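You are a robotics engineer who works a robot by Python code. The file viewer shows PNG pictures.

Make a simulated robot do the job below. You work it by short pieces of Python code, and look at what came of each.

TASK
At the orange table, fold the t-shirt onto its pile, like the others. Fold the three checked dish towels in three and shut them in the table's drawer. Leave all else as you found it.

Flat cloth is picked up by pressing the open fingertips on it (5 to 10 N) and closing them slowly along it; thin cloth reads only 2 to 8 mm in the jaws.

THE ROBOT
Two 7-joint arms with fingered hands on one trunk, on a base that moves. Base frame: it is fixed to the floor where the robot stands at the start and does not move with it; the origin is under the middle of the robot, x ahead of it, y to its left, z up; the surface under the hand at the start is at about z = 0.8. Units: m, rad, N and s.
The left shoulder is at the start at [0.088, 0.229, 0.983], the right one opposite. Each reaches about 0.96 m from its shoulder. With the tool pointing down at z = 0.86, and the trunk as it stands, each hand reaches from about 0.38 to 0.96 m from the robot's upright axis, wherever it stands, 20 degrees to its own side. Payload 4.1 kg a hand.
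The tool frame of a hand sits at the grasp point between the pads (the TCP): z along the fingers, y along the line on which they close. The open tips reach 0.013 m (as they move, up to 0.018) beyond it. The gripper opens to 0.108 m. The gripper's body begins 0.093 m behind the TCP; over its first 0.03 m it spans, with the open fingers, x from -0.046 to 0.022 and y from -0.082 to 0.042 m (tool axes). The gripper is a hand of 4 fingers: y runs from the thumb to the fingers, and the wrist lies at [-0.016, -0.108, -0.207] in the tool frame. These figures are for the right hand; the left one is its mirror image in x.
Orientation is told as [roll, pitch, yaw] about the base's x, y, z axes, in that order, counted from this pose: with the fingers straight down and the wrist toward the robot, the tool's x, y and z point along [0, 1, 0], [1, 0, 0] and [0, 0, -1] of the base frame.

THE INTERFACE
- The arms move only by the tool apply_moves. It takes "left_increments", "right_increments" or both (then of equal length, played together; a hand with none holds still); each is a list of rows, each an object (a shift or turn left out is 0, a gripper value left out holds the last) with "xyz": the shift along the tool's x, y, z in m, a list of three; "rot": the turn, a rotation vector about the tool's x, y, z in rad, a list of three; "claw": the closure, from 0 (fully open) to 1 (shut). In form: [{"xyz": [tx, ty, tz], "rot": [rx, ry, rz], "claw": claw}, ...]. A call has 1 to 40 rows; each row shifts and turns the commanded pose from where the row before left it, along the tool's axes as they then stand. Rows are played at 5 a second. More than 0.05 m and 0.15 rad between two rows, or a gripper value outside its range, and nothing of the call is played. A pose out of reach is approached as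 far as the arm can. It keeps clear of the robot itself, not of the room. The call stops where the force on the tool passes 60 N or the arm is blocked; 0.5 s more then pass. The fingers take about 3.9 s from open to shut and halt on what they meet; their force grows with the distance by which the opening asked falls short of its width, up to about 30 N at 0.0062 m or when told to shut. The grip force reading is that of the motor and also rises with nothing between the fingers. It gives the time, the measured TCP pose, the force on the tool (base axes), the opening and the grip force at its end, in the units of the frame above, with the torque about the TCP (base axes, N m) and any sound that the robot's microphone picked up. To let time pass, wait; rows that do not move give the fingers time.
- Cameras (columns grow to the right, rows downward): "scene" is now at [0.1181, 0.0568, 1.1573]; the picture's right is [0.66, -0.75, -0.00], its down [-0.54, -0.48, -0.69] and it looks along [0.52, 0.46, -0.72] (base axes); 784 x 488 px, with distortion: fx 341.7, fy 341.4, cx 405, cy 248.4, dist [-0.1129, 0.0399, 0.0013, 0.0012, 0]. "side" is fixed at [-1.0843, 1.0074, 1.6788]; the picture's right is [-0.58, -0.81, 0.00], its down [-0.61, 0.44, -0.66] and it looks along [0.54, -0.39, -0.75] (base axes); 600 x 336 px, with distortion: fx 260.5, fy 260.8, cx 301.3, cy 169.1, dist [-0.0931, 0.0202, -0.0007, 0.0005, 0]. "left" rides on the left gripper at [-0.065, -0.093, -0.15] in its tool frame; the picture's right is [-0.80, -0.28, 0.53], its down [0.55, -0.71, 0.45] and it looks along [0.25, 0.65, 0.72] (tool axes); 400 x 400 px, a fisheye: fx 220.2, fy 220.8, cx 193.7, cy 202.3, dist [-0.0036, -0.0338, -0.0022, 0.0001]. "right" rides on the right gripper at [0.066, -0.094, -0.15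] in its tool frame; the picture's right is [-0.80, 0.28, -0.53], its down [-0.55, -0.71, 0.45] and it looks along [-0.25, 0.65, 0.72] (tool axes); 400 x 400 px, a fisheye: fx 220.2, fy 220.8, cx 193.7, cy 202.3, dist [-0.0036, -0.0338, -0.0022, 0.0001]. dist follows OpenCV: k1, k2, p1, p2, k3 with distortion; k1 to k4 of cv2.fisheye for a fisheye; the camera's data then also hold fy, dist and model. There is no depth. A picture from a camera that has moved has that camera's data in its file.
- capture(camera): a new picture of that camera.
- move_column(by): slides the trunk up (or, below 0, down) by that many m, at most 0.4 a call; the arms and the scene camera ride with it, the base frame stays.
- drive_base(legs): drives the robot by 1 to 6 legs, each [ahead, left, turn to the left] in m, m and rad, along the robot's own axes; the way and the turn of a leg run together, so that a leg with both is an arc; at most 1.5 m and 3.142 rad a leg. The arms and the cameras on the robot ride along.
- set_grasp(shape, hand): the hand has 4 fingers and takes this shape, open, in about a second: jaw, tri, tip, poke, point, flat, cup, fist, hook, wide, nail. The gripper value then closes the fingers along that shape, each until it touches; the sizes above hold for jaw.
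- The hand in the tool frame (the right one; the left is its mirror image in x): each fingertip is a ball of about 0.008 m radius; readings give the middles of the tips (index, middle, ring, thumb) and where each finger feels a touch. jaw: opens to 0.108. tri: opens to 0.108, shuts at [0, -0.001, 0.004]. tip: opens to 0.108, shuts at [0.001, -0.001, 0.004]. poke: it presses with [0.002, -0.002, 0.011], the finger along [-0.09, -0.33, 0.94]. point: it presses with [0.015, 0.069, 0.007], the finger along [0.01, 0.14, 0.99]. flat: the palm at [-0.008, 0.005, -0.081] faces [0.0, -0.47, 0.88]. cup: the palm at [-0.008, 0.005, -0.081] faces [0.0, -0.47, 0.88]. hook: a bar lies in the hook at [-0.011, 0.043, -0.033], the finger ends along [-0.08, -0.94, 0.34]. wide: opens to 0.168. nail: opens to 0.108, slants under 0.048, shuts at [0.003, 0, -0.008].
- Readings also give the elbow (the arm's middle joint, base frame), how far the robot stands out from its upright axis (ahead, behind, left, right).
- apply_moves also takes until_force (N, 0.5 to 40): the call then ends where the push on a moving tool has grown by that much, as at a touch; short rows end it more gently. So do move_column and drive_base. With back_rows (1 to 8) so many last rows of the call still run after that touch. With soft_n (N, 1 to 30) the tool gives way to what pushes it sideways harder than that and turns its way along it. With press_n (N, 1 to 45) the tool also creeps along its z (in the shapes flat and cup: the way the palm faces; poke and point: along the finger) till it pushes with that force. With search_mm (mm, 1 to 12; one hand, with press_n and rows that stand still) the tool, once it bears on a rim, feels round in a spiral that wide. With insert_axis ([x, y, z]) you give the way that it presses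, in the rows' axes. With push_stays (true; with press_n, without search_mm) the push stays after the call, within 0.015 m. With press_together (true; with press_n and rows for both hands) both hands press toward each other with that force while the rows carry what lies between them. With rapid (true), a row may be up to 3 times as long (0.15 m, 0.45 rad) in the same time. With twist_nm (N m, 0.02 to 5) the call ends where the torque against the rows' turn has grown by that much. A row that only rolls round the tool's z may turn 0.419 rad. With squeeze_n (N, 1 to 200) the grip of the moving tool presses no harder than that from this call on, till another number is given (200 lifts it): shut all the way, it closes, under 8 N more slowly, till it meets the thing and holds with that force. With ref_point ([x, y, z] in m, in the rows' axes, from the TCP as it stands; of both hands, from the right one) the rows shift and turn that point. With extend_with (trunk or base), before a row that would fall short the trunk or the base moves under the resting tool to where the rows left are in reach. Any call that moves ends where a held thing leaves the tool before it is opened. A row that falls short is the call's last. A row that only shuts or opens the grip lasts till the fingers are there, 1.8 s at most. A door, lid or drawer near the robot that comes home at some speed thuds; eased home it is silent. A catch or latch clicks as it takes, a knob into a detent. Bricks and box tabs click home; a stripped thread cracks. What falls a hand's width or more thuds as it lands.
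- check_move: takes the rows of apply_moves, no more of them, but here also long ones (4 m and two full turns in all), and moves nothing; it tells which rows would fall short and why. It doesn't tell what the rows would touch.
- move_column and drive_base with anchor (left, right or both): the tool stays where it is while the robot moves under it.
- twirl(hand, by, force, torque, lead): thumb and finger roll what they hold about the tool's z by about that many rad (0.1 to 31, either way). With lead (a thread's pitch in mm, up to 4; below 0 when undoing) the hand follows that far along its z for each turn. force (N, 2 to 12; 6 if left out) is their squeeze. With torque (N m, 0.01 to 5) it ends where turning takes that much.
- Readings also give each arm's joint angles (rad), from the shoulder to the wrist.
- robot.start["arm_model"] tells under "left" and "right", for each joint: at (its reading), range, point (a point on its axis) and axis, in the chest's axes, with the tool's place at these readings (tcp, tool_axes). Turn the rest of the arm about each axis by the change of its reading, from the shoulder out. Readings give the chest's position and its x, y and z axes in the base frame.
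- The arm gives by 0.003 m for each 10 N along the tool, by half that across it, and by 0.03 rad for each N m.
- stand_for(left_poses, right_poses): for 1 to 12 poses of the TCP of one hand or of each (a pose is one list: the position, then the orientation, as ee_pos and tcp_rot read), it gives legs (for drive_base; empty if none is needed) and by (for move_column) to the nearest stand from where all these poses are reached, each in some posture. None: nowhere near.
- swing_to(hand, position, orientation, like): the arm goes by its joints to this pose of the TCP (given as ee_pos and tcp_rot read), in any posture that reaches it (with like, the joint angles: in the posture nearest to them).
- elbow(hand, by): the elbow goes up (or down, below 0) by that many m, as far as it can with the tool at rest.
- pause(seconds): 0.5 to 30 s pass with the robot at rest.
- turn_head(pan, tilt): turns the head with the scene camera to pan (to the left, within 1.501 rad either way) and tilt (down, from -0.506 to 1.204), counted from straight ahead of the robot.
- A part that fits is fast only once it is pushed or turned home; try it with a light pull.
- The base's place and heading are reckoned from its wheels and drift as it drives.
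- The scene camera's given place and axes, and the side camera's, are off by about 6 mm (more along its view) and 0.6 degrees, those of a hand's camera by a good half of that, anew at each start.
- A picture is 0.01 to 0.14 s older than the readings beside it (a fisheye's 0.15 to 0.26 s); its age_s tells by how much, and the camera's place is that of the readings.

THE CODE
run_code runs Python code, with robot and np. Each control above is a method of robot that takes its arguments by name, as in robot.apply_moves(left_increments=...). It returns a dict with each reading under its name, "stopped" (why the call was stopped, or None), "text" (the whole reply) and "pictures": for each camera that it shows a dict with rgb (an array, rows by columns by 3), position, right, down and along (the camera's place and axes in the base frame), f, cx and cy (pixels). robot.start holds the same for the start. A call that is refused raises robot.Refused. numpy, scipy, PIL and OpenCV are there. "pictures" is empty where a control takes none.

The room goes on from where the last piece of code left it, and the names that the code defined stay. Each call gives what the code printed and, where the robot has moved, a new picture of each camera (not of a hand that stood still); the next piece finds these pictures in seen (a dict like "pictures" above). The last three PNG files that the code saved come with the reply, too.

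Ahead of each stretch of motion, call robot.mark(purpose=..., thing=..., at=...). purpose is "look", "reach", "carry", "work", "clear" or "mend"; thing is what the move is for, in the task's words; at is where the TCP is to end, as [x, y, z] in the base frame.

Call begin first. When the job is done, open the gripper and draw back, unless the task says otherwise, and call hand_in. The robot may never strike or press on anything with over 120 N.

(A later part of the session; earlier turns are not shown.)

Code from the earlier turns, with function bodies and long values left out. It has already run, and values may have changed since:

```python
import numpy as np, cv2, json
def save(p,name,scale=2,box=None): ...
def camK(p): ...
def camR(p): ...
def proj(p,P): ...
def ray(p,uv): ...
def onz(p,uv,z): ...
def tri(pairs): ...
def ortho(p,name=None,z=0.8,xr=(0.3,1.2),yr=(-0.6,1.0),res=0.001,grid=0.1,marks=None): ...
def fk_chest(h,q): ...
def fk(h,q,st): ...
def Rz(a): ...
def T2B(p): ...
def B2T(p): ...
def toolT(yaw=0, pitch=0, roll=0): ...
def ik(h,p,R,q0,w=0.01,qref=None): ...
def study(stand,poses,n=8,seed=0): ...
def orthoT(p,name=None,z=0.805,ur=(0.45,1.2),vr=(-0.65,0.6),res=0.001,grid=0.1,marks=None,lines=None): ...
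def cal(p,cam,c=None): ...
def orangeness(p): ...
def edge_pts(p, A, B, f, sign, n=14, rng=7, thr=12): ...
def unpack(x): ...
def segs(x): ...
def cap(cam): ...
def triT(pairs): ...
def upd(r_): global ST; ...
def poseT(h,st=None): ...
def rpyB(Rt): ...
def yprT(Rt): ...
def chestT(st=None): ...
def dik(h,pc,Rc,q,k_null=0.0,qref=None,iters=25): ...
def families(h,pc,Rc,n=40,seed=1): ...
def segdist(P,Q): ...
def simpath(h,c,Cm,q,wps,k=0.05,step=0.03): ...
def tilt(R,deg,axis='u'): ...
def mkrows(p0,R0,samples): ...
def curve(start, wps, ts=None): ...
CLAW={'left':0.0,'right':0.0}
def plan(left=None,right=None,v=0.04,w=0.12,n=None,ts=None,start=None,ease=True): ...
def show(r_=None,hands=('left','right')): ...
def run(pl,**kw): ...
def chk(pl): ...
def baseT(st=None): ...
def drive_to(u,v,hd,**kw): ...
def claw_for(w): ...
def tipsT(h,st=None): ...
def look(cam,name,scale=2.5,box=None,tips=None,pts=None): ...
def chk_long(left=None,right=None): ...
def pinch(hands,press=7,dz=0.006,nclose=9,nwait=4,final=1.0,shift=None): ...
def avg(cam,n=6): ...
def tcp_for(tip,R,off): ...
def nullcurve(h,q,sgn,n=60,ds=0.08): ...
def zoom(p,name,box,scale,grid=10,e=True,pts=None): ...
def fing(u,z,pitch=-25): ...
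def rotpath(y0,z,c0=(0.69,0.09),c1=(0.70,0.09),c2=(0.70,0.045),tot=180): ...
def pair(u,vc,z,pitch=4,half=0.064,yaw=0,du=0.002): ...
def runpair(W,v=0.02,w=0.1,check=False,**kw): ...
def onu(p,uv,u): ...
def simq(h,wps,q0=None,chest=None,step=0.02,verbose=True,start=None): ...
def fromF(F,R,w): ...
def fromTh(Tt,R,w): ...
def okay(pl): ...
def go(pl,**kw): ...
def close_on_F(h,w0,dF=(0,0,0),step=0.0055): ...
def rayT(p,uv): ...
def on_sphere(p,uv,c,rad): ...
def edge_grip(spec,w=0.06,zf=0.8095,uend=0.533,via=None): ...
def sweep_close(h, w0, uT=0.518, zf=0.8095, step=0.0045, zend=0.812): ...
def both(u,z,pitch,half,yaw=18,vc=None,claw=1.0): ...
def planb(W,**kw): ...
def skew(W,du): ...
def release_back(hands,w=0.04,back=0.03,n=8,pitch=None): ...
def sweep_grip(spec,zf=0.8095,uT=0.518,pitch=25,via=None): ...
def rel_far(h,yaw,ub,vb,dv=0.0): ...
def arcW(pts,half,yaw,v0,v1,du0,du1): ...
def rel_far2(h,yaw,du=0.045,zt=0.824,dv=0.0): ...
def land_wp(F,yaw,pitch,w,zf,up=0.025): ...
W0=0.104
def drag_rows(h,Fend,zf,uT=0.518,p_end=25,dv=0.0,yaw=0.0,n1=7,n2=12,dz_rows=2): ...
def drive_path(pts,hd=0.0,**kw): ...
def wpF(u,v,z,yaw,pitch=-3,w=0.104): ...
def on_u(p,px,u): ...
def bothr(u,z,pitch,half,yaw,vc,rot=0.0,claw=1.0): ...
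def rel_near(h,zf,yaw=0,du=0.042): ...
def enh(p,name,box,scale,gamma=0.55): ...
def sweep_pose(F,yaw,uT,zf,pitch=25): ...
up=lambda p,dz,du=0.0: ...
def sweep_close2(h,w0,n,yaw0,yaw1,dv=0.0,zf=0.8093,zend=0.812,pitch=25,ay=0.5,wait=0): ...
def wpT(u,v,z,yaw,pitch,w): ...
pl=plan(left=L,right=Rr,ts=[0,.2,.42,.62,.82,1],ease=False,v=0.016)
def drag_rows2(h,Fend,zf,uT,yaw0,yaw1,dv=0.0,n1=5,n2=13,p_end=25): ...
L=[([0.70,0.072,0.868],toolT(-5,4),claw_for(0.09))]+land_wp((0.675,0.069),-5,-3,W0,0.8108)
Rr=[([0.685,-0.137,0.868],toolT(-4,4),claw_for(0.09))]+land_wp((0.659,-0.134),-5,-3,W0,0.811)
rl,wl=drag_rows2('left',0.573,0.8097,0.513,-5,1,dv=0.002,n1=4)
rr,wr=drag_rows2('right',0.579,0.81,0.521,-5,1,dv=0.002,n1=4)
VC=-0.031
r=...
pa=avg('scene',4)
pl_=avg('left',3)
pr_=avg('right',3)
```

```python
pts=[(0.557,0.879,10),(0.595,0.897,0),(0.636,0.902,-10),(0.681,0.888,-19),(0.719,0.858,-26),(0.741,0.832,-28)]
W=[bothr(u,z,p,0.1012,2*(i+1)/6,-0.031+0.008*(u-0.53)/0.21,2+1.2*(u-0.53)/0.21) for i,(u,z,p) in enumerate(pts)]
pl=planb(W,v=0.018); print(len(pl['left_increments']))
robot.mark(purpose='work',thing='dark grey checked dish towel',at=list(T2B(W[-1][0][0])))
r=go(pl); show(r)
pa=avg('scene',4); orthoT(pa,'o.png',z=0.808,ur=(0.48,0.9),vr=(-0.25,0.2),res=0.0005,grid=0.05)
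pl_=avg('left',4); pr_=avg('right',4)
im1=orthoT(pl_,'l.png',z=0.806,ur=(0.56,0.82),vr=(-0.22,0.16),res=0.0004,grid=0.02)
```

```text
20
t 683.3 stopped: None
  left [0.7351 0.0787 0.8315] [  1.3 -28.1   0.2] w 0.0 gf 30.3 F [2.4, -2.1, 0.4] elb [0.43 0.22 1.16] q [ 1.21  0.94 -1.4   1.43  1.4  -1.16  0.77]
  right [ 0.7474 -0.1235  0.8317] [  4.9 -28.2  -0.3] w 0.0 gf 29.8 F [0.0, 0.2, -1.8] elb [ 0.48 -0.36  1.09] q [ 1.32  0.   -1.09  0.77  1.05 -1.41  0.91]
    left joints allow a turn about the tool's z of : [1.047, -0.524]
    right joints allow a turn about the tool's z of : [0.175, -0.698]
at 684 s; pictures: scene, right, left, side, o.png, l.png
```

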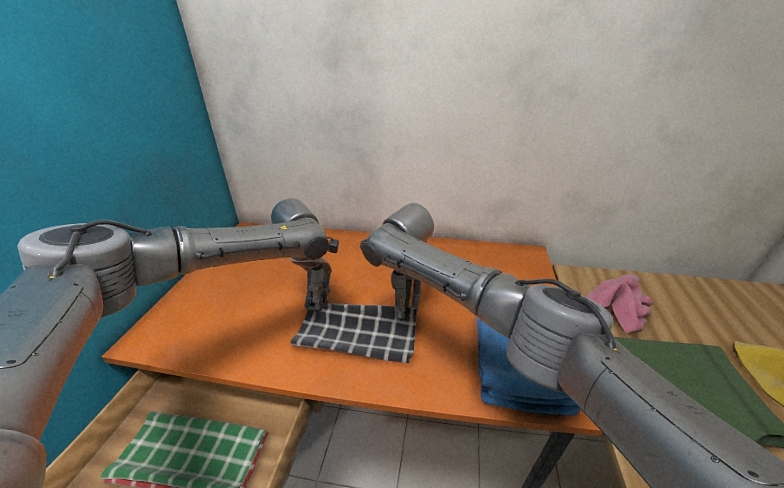

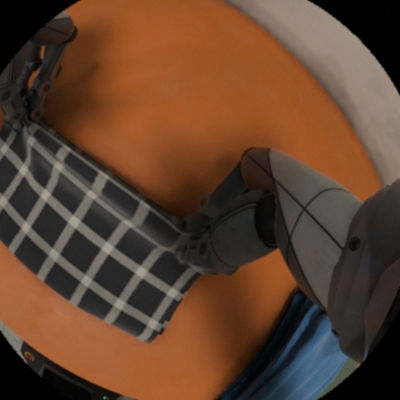

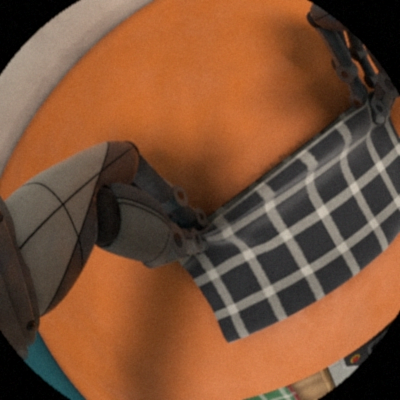

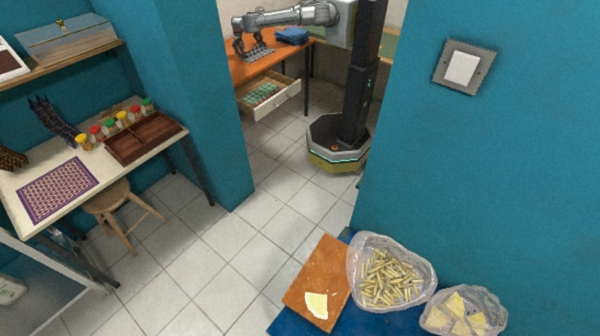

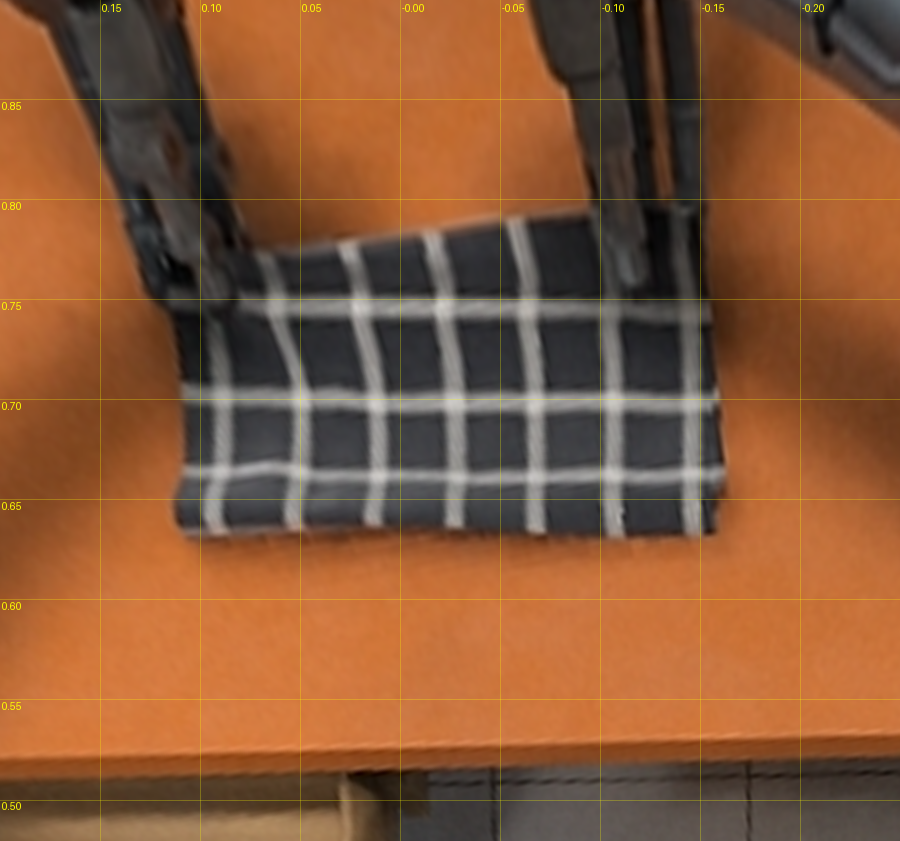

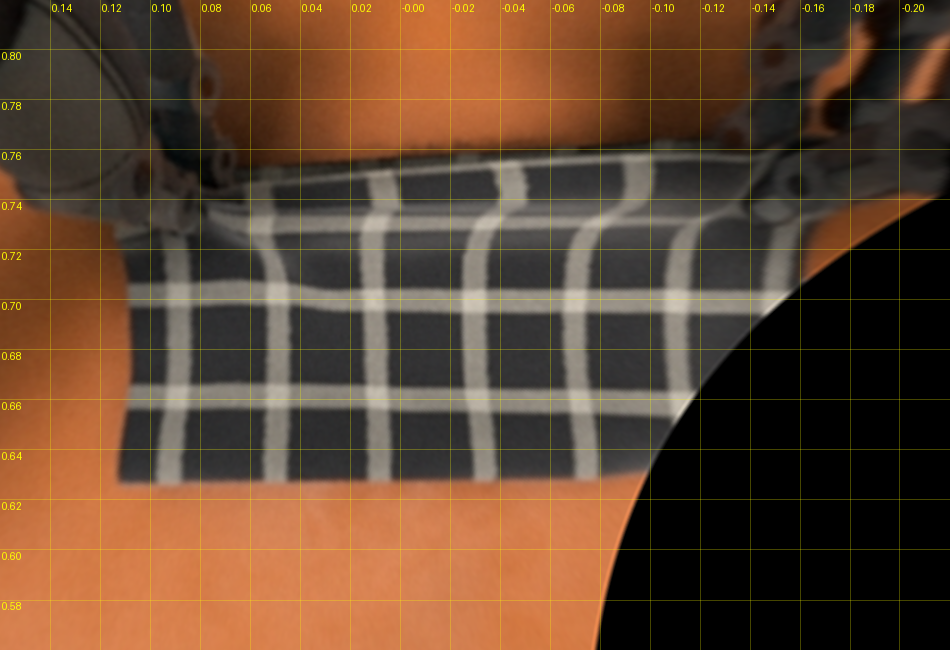

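```python
L=rel_far2('left',1,du=0.038,zt=0.824,dv=0.008); Rr=rel_far2('right',4,du=0.038,zt=0.824,dv=-0.008)
pl=plan(left=L,right=Rr,ts=[0,.2,.42,.62,.82,1],ease=False,v=0.016)
robot.mark(purpose='clear',thing='dark grey checked dish towel',at=list(T2B(L[-1][0])))
r=go(pl); show(r)
pa=avg('scene',4); orthoT(pa,'o.png',z=0.81,ur=(0.48,0.9),vr=(-0.25,0.2),res=0.0005,grid=0.05)
```

```text
t 688.3 stopped: None
  left [0.8038 0.0873 0.8703] [ 1.  12.3 -0.4] w 0.0576 gf 0.0 F [-2.0, -0.8, 0.0] elb [0.37 0.28 1.12] q [ 0.98  1.07 -1.3   1.65  0.45 -0.76  1.32]
  right [ 0.8146 -0.1304  0.869 ] [ 4.3 12.2  0.3] w 0.0578 gf 0.0 F [-1.0, 0.1, -0.2] elb [ 0.49 -0.45  1.05] q [ 1.18  0.21 -1.27  1.24  0.33 -1.18  1.4 ]
    left joints allow a turn about the tool's z of : [0.698, -1.047]
    right joints allow a turn about the tool's z of : [1.047, -1.047]
at 688 s; pictures: scene, right, left, side, o.png
```

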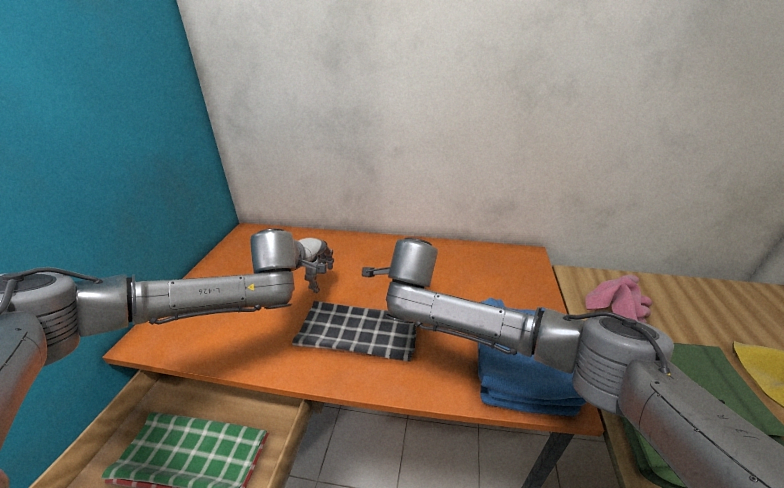

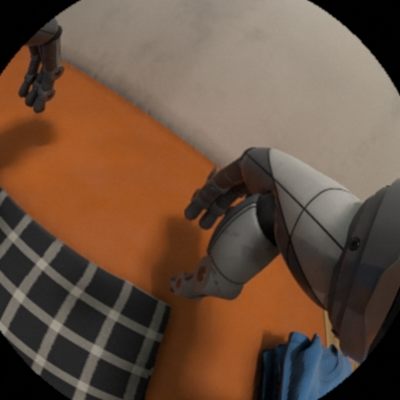

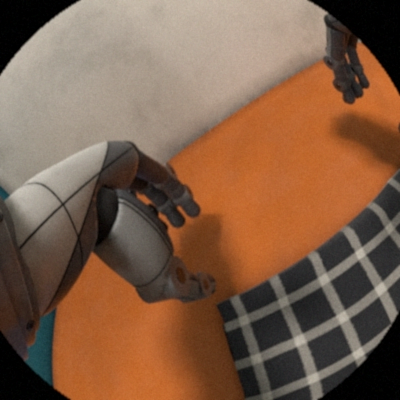

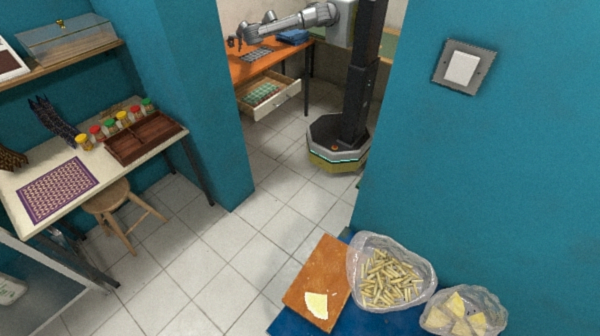

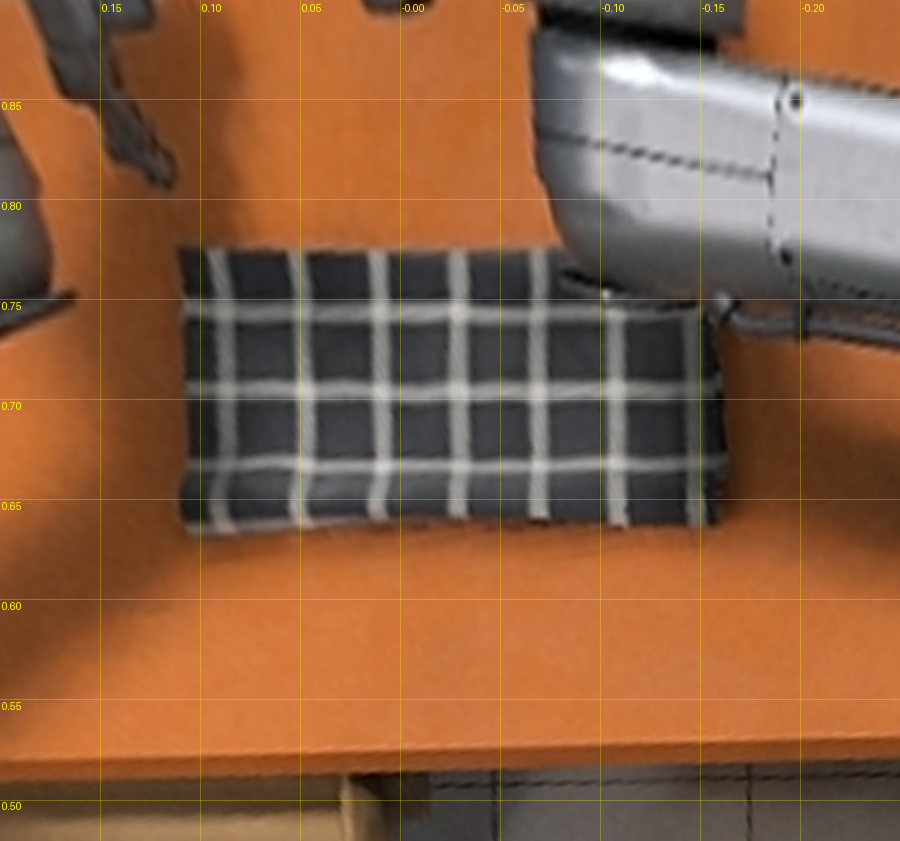

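```python
L=[([0.71,0.078,0.87],toolT(0,4),claw_for(0.09))]+land_wp((0.680,0.074),0,-3,W0,0.8115,up=0.03)
Rr=[([0.715,-0.128,0.87],toolT(1,4),claw_for(0.09))]+land_wp((0.683,-0.127),0,-3,W0,0.812,up=0.03)
robot.mark(purpose='reach',thing='dark grey checked dish towel',at=list(T2B(L[-1][0])))
r=go(plan(left=L,right=Rr,v=0.024)); show(r); print(tipsT('left')[:2],tipsT('right')[:2])
rl,wl=drag_rows2('left',0.574,0.8103,0.513,0,1,n1=5); rr,wr=drag_rows2('right',0.580,0.811,0.521,0,1,n1=5)
robot.mark(purpose='work',thing='dark grey checked dish towel',at=list(T2B([0.543,0.074,0.80])))
r=go({'left_increments':rl,'right_increments':rr}); show(r); print(wl,wr); print(tipsT('left'),tipsT('right'))
orthoT(avg('scene',3),'o.png',z=0.808,ur=(0.45,0.8),vr=(-0.25,0.2),res=0.0005,grid=0.05)
```

```text
t 691.8 stopped: None
  left [0.6207 0.0739 0.8198] [ 0.3 -3.   0.1] w 0.103 gf 0.0 F [-1.1, 0.9, 1.5] elb [0.3  0.33 1.14] q [ 0.85  1.27 -1.36  2.12  0.51 -0.98  1.41]
  right [ 0.6238 -0.1268  0.8203] [-0.1 -3.1 -0. ] w 0.104 gf 0.0 F [0.8, 0.3, -0.2] elb [ 0.46 -0.48  1.  ] q [ 1.    0.23 -1.29  1.71  0.42 -1.64  1.58]
    left joints allow a turn about the tool's z of : [0.698, -0.873]
    right joints allow a turn about the tool's z of : [1.047, -2.967]
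[[0.6802 0.0649 0.8121]
 [0.6793 0.0834 0.8128]] [[ 0.6829 -0.1182  0.8138]
 [ 0.6824 -0.1351  0.8127]]
t 696.1 stopped: None
  left [0.5419 0.0731 0.8014] [ 0.5 24.9  0.2] w 0.0496 gf 0.0 F [-3.5, 1.3, 3.9] elb [0.19 0.35 1.07] q [ 0.35  1.29 -1.28  2.19 -0.56 -1.01  1.9 ]
  right [ 0.5488 -0.1276  0.8016] [ 0.9 24.9  0.1] w 0.0472 gf 0.0 F [0.4, 2.2, 1.3] elb [ 0.43 -0.48  0.95] q [ 0.91  0.2  -1.67  1.84 -0.2  -1.81  1.87]
    left joints allow a turn about the tool's z of : [5.585, -0.873]
    right joints allow a turn about the tool's z of : [0.698, -2.793]
0.05131630565611721 0.04910921366739204
[[0.5731 0.0645 0.8109]
 [0.5744 0.0841 0.8122]
 [0.5715 0.0996 0.8152]
 [0.5146 0.0761 0.7853]] [[ 0.5799 -0.1184  0.8108]
 [ 0.5799 -0.1363  0.8102]
 [ 0.5794 -0.1549  0.8156]
 [ 0.521  -0.1313  0.7853]]
at 696 s; pictures: scene, right, left, side, o.png
```

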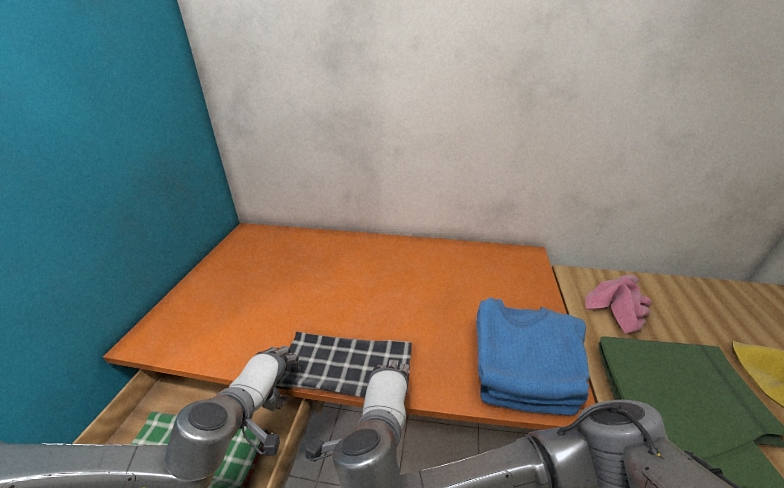

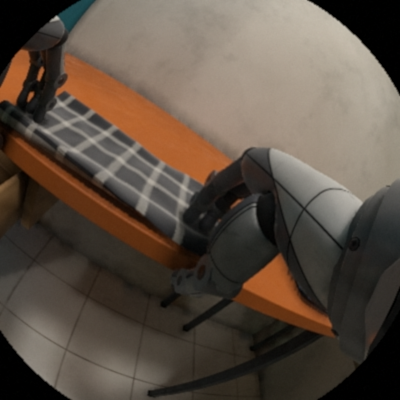

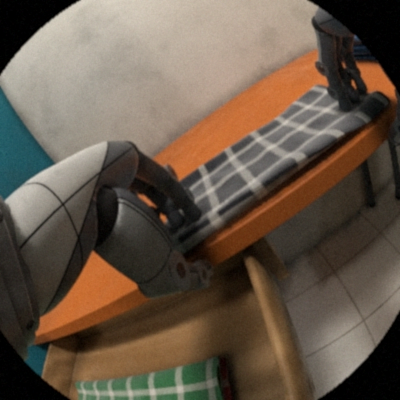

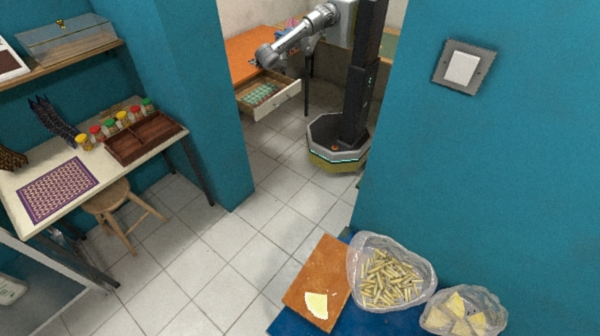

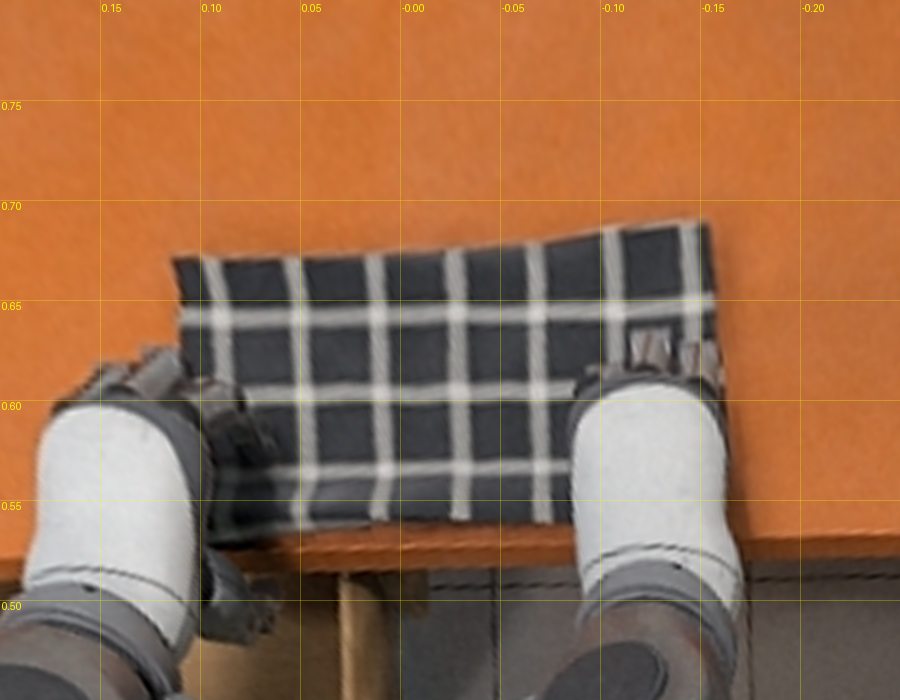

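```python
import inspect
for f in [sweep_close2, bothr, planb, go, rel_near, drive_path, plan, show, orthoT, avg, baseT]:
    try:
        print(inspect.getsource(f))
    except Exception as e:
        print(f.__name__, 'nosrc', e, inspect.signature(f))
print(wl, wr, VC, half)
print(baseT())
```

```text
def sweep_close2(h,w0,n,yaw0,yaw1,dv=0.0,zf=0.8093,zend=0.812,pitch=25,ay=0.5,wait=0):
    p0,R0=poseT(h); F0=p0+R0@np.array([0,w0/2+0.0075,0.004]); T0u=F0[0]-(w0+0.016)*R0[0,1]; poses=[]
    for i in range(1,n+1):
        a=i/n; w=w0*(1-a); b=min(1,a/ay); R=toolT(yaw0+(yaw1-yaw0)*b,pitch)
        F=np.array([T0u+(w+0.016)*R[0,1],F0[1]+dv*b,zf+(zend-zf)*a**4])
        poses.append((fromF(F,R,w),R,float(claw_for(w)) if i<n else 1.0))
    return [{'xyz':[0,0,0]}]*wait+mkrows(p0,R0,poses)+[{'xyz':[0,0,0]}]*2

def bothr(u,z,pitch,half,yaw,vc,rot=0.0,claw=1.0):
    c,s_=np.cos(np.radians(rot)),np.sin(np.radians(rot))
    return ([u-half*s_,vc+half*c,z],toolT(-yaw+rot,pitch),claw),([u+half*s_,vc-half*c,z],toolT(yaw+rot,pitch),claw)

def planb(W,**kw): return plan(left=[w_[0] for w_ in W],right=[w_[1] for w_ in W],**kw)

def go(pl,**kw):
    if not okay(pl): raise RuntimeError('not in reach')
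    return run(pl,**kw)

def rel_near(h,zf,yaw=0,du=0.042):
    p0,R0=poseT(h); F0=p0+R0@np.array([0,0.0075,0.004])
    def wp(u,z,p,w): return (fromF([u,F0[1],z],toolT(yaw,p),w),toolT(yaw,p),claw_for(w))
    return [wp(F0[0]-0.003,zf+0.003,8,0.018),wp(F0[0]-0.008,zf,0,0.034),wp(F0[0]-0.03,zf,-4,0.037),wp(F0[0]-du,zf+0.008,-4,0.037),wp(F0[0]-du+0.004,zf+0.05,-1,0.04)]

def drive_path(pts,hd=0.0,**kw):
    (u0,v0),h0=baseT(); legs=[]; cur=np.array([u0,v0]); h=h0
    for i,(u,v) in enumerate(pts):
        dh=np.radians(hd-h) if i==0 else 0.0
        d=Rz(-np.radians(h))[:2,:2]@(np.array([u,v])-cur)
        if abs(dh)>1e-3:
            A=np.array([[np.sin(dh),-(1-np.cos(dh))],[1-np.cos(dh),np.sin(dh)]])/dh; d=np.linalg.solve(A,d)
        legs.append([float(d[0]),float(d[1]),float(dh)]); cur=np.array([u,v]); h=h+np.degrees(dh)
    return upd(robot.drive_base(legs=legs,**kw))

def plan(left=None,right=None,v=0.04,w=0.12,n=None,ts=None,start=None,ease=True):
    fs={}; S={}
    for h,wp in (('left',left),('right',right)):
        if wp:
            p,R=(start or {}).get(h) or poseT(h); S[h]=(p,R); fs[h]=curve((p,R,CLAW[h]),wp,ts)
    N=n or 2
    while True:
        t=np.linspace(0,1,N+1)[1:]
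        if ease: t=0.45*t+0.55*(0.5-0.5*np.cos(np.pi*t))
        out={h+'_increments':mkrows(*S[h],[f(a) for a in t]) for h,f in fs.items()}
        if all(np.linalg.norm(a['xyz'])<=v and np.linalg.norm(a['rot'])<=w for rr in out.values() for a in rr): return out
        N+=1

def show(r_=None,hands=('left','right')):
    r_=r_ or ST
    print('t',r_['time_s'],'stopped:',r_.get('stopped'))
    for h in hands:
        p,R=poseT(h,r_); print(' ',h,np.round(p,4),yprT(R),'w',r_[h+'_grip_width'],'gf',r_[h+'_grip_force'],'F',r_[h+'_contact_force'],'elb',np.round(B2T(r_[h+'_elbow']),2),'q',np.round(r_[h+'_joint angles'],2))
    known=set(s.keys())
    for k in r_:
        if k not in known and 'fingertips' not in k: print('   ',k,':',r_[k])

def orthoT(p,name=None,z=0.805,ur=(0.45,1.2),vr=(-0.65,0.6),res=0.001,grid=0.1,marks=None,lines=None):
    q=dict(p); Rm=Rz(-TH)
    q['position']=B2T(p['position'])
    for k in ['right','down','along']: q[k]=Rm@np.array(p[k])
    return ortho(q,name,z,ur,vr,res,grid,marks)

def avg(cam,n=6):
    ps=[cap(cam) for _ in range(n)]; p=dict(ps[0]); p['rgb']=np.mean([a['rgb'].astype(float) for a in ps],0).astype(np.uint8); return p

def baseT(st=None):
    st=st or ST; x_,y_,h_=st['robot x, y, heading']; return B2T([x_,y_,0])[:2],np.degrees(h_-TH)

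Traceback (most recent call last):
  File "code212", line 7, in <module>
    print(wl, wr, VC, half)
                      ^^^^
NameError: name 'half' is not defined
at 696 s; pictures: none, as the robot has not moved
```

```python
print(wl, wr, VC)
print(baseT()); show()
from PIL import Image
ps=avg('scene',4); pl_=avg('left',3); pr_=avg('right',3)
Image.fromarray(ps['rgb']).resize((1568,976),Image.LANCZOS).save('s.png')
Image.fromarray(np.hstack([pl_['rgb'],pr_['rgb']])).resize((1600,800),Image.LANCZOS).save('h.png')
for h in ('left','right'): print(h, np.round(tipsT(h),4))
```

```text
0.05131630565611721 0.04910921366739204 -0.031
(array([ 0.037 , -0.2462]), np.float64(1.1189874285686043))
t 696.1 stopped: None
  left [0.5419 0.0731 0.8014] [ 0.5 24.9  0.2] w 0.0496 gf 0.0 F [-3.5, 1.3, 3.9] elb [0.19 0.35 1.07] q [ 0.35  1.29 -1.28  2.19 -0.56 -1.01  1.9 ]
  right [ 0.5488 -0.1276  0.8016] [ 0.9 24.9  0.1] w 0.0472 gf 0.0 F [0.4, 2.2, 1.3] elb [ 0.43 -0.48  0.95] q [ 0.91  0.2  -1.67  1.84 -0.2  -1.81  1.87]
    left joints allow a turn about the tool's z of : [5.585, -0.873]
    right joints allow a turn about the tool's z of : [0.698, -2.793]
left [[0.5731 0.0645 0.8109]
 [0.5744 0.0841 0.8122]
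 [0.5715 0.0996 0.8152]
 [0.5146 0.0761 0.7853]]
right [[ 0.5799 -0.1184  0.8108]
 [ 0.5799 -0.1363  0.8102]
 [ 0.5794 -0.1549  0.8156]
 [ 0.521  -0.1313  0.7853]]
at 696 s; pictures: s.png, h.png
```

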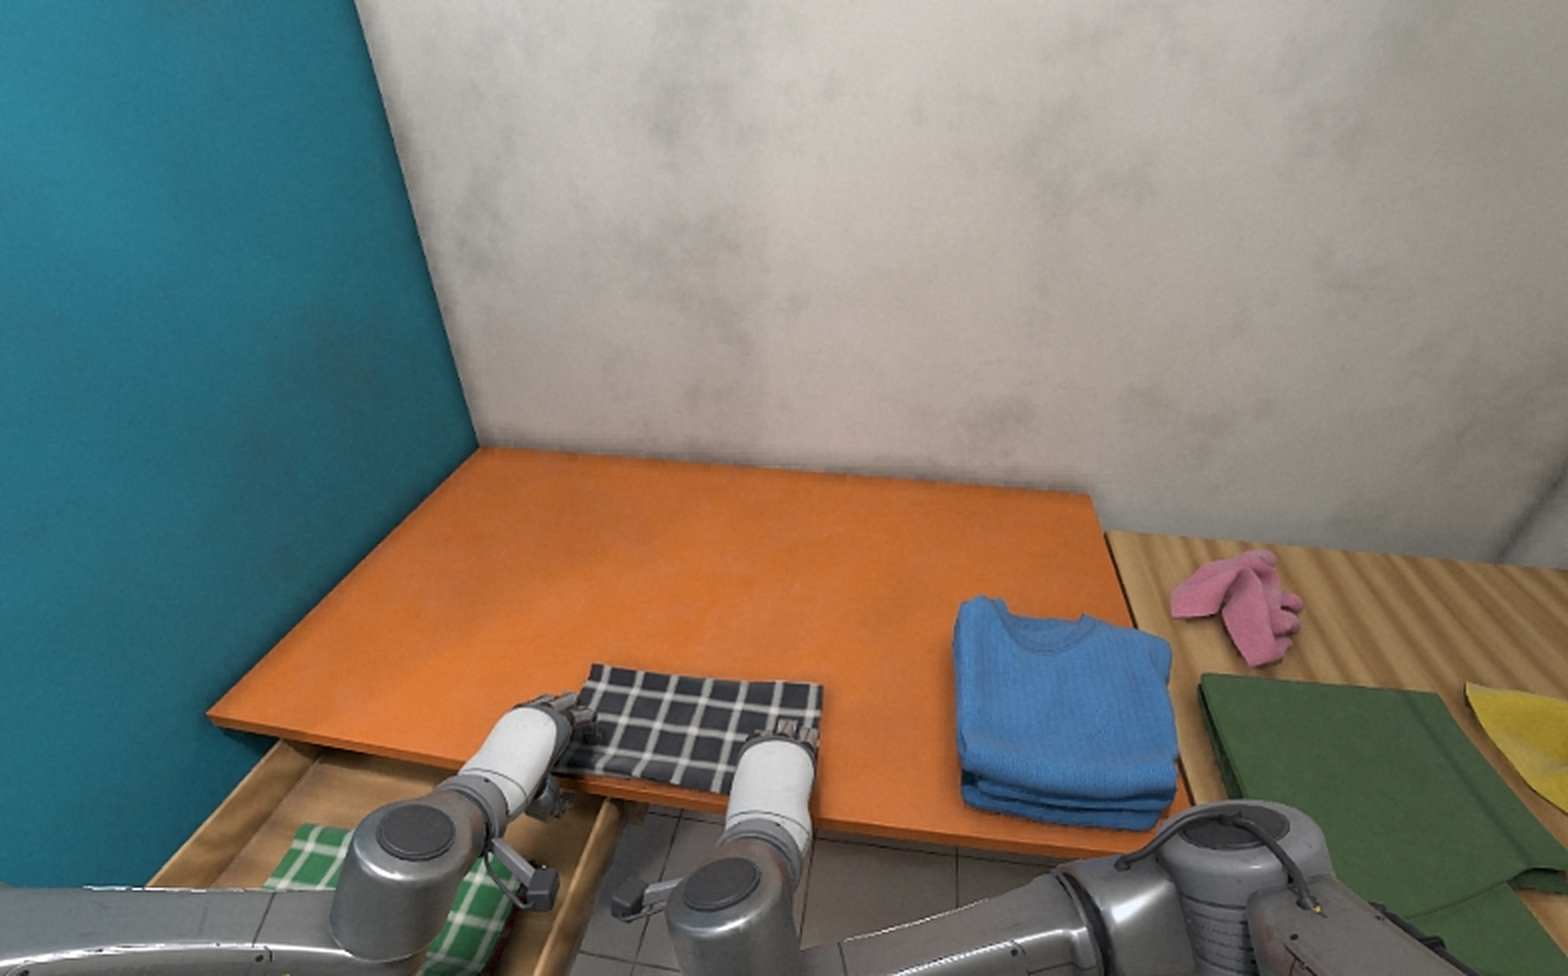

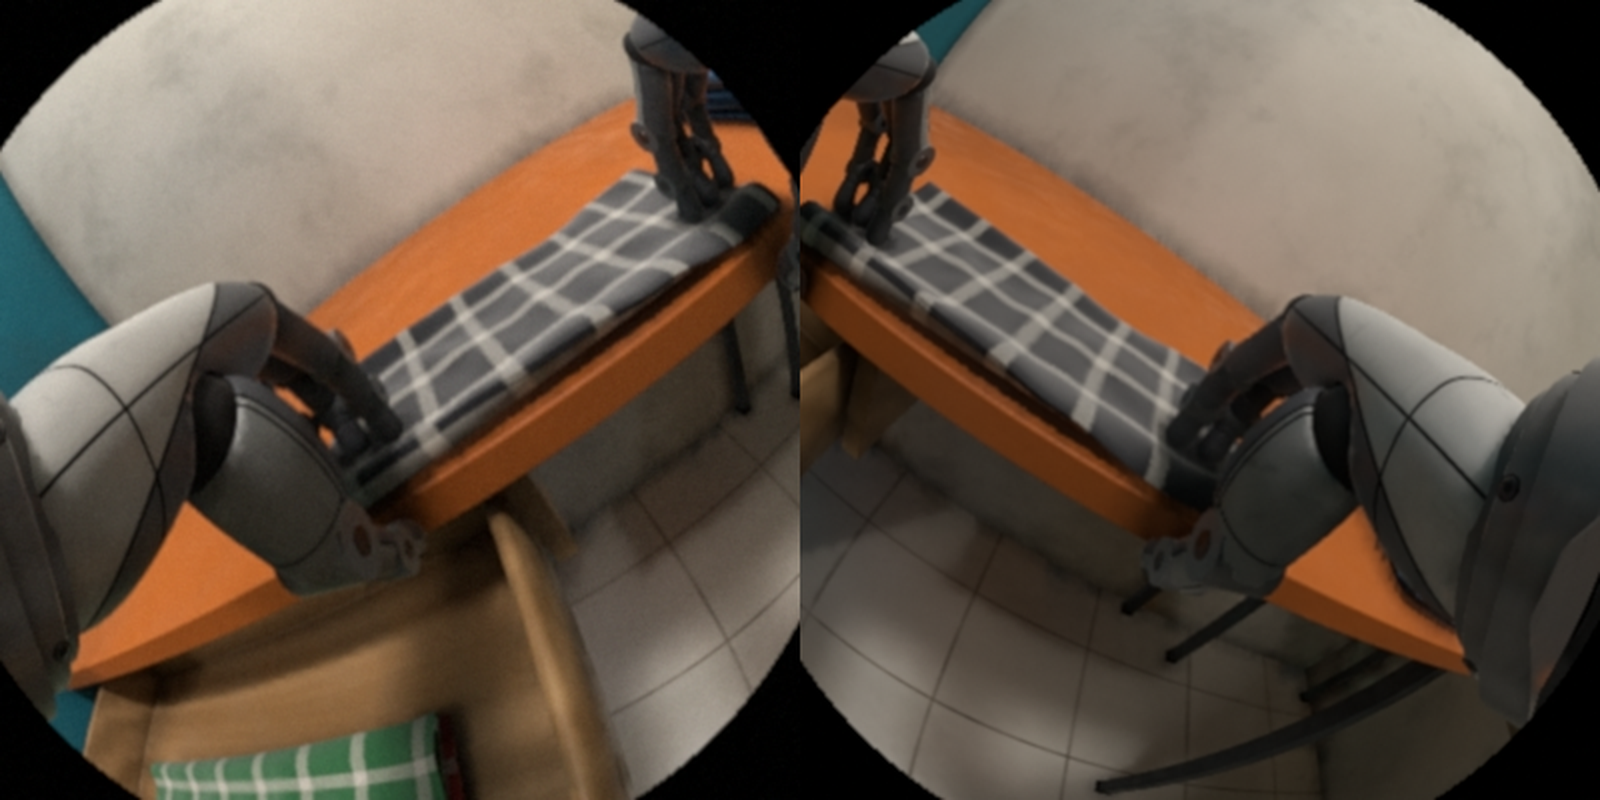

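```python
robot.mark(purpose='reach',thing='dark grey checked dish towel',at=[float(x) for x in T2B([0.522,0.073,0.81])])
r=go({'left_increments':sweep_close2('left',wl,11,1,1,zf=0.811,zend=0.8135),'right_increments':sweep_close2('right',wr,11,1,1,zf=0.811,zend=0.8135)})
show()
ps=avg('scene',4); pl_=avg('left',3); pr_=avg('right',3)
Image.fromarray(ps['rgb'][280:488,200:520]).resize((1280,832),Image.LANCZOS).save('s.png')
Image.fromarray(np.hstack([pl_['rgb'],pr_['rgb']])).resize((1600,800),Image.LANCZOS).save('h.png')
for h in ('left','right'): print(h, np.round(tipsT(h),4))
```

```text
t 699.2 stopped: None
  left [0.5185 0.0733 0.8137] [ 1.  25.1  0.1] w 0.0 gf 30.4 F [-1.3, 0.4, 3.6] elb [0.18 0.36 1.08] q [ 0.3   1.33 -1.27  2.26 -0.59 -1.05  1.9 ]
  right [ 0.5263 -0.1272  0.8138] [ 0.9 24.9  0.1] w 0.0036 gf 29.5 F [0.5, 3.2, 2.3] elb [ 0.42 -0.47  0.95] q [ 0.89  0.18 -1.67  1.9  -0.22 -1.89  1.84]
    left_mean force : [-1.25, 0.64, 3.14]
    right_mean force : [0.23, 2.83, 1.89]
    left joints allow a turn about the tool's z of : [5.585, -0.873]
    right joints allow a turn about the tool's z of : [0.524, -2.793]
left [[0.527  0.0654 0.8123]
 [0.5277 0.0836 0.8127]
 [0.5186 0.1004 0.8146]
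 [0.5145 0.0722 0.8066]]
right [[ 0.5365 -0.1158  0.8134]
 [ 0.537  -0.1359  0.8127]
 [ 0.5291 -0.154   0.8133]
 [ 0.5231 -0.1257  0.8122]]
at 699 s; pictures: scene, right, left, side, s.png, h.png
```

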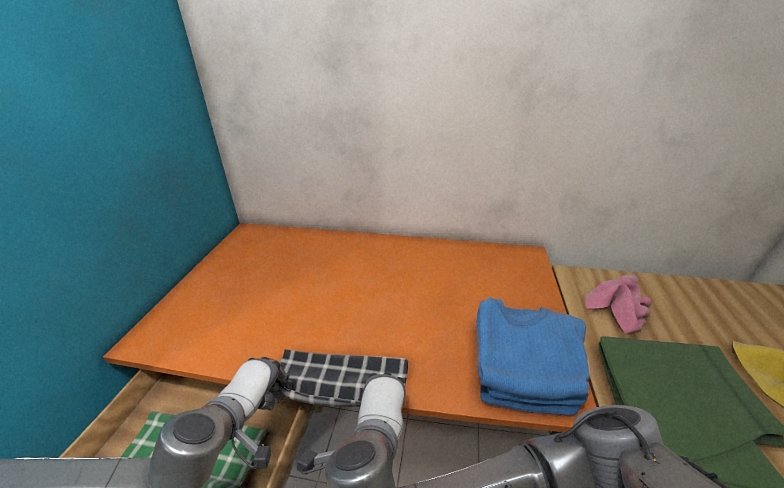

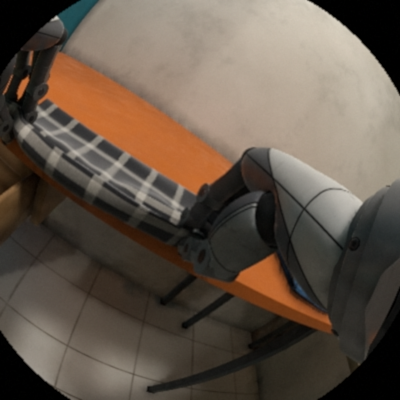

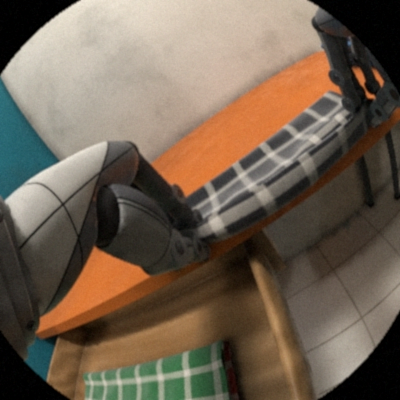

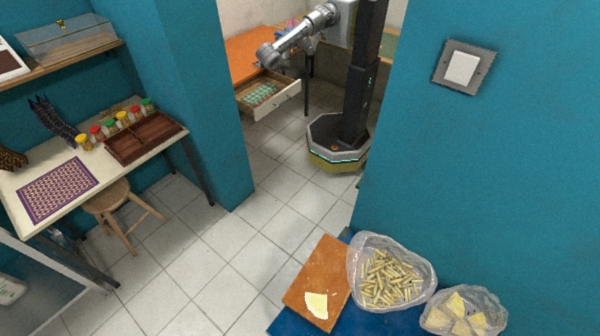

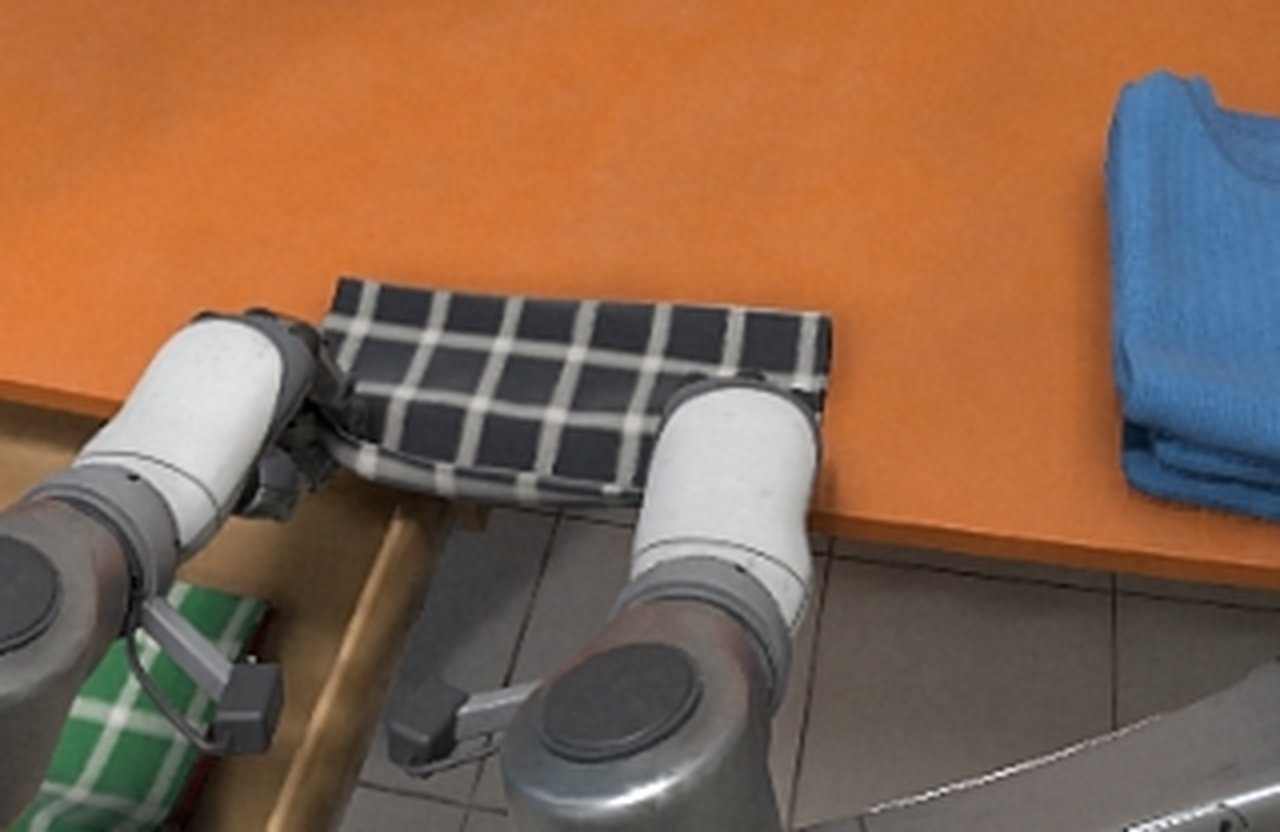

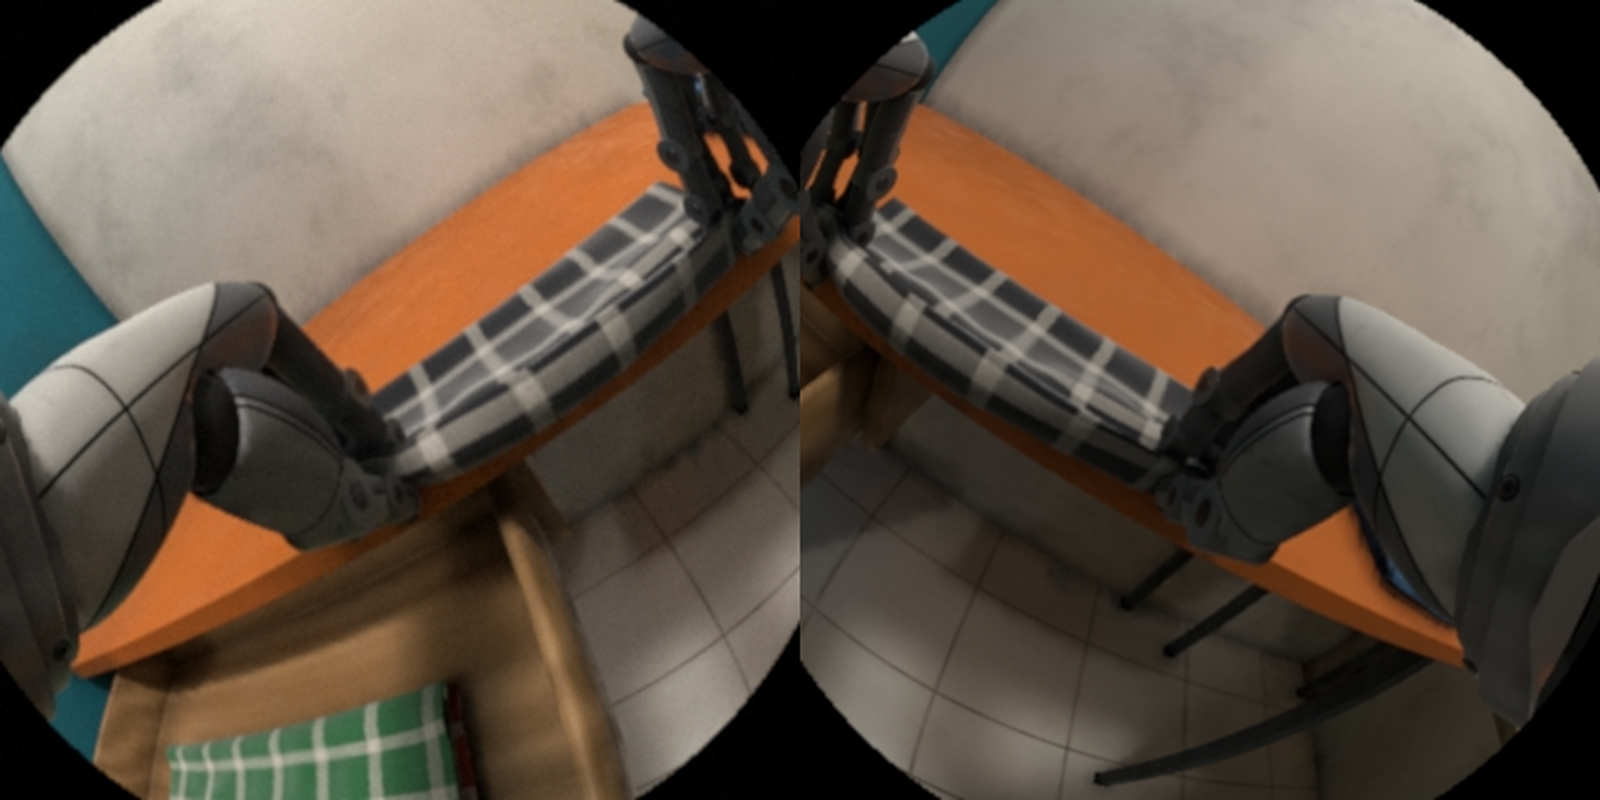

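```python
VC=-0.027
robot.mark(purpose='carry',thing='dark grey checked dish towel',at=[float(x) for x in T2B([0.535,0.073,0.852])])
W=[bothr(0.526,0.826,24,0.1008,0,VC,2.0),bothr(0.536,0.852,22,0.1012,0,VC,1.8)]
r=go(planb(W,v=0.012))
show()
ps=avg('scene',4); pl_=avg('left',3); pr_=avg('right',3)
Image.fromarray(ps['rgb'][280:488,200:520]).resize((1280,832),Image.LANCZOS).save('s.png')
Image.fromarray(np.hstack([pl_['rgb'],pr_['rgb']])).resize((1600,800),Image.LANCZOS).save('h.png')
```

```text
t 701.0 stopped: None
  left [0.5338 0.0751 0.8507] [ 2.2 21.8 -0.4] w 0.0 gf 30.1 F [-2.6, -0.4, -1.2] elb [0.2  0.36 1.11] q [ 0.41  1.39 -1.27  2.35 -0.38 -1.08  1.83]
  right [ 0.5402 -0.1268  0.852 ] [ 2.2 22.1 -0.5] w 0.0 gf 29.9 F [-1.5, 3.6, -0.2] elb [ 0.44 -0.48  0.97] q [ 0.95  0.21 -1.58  1.97 -0.11 -1.9   1.77]
    left joints allow a turn about the tool's z of : [5.76, -0.873]
    right joints allow a turn about the tool's z of : [0.175, -2.618]
at 701 s; pictures: scene, right, left, side, s.png, h.png
```

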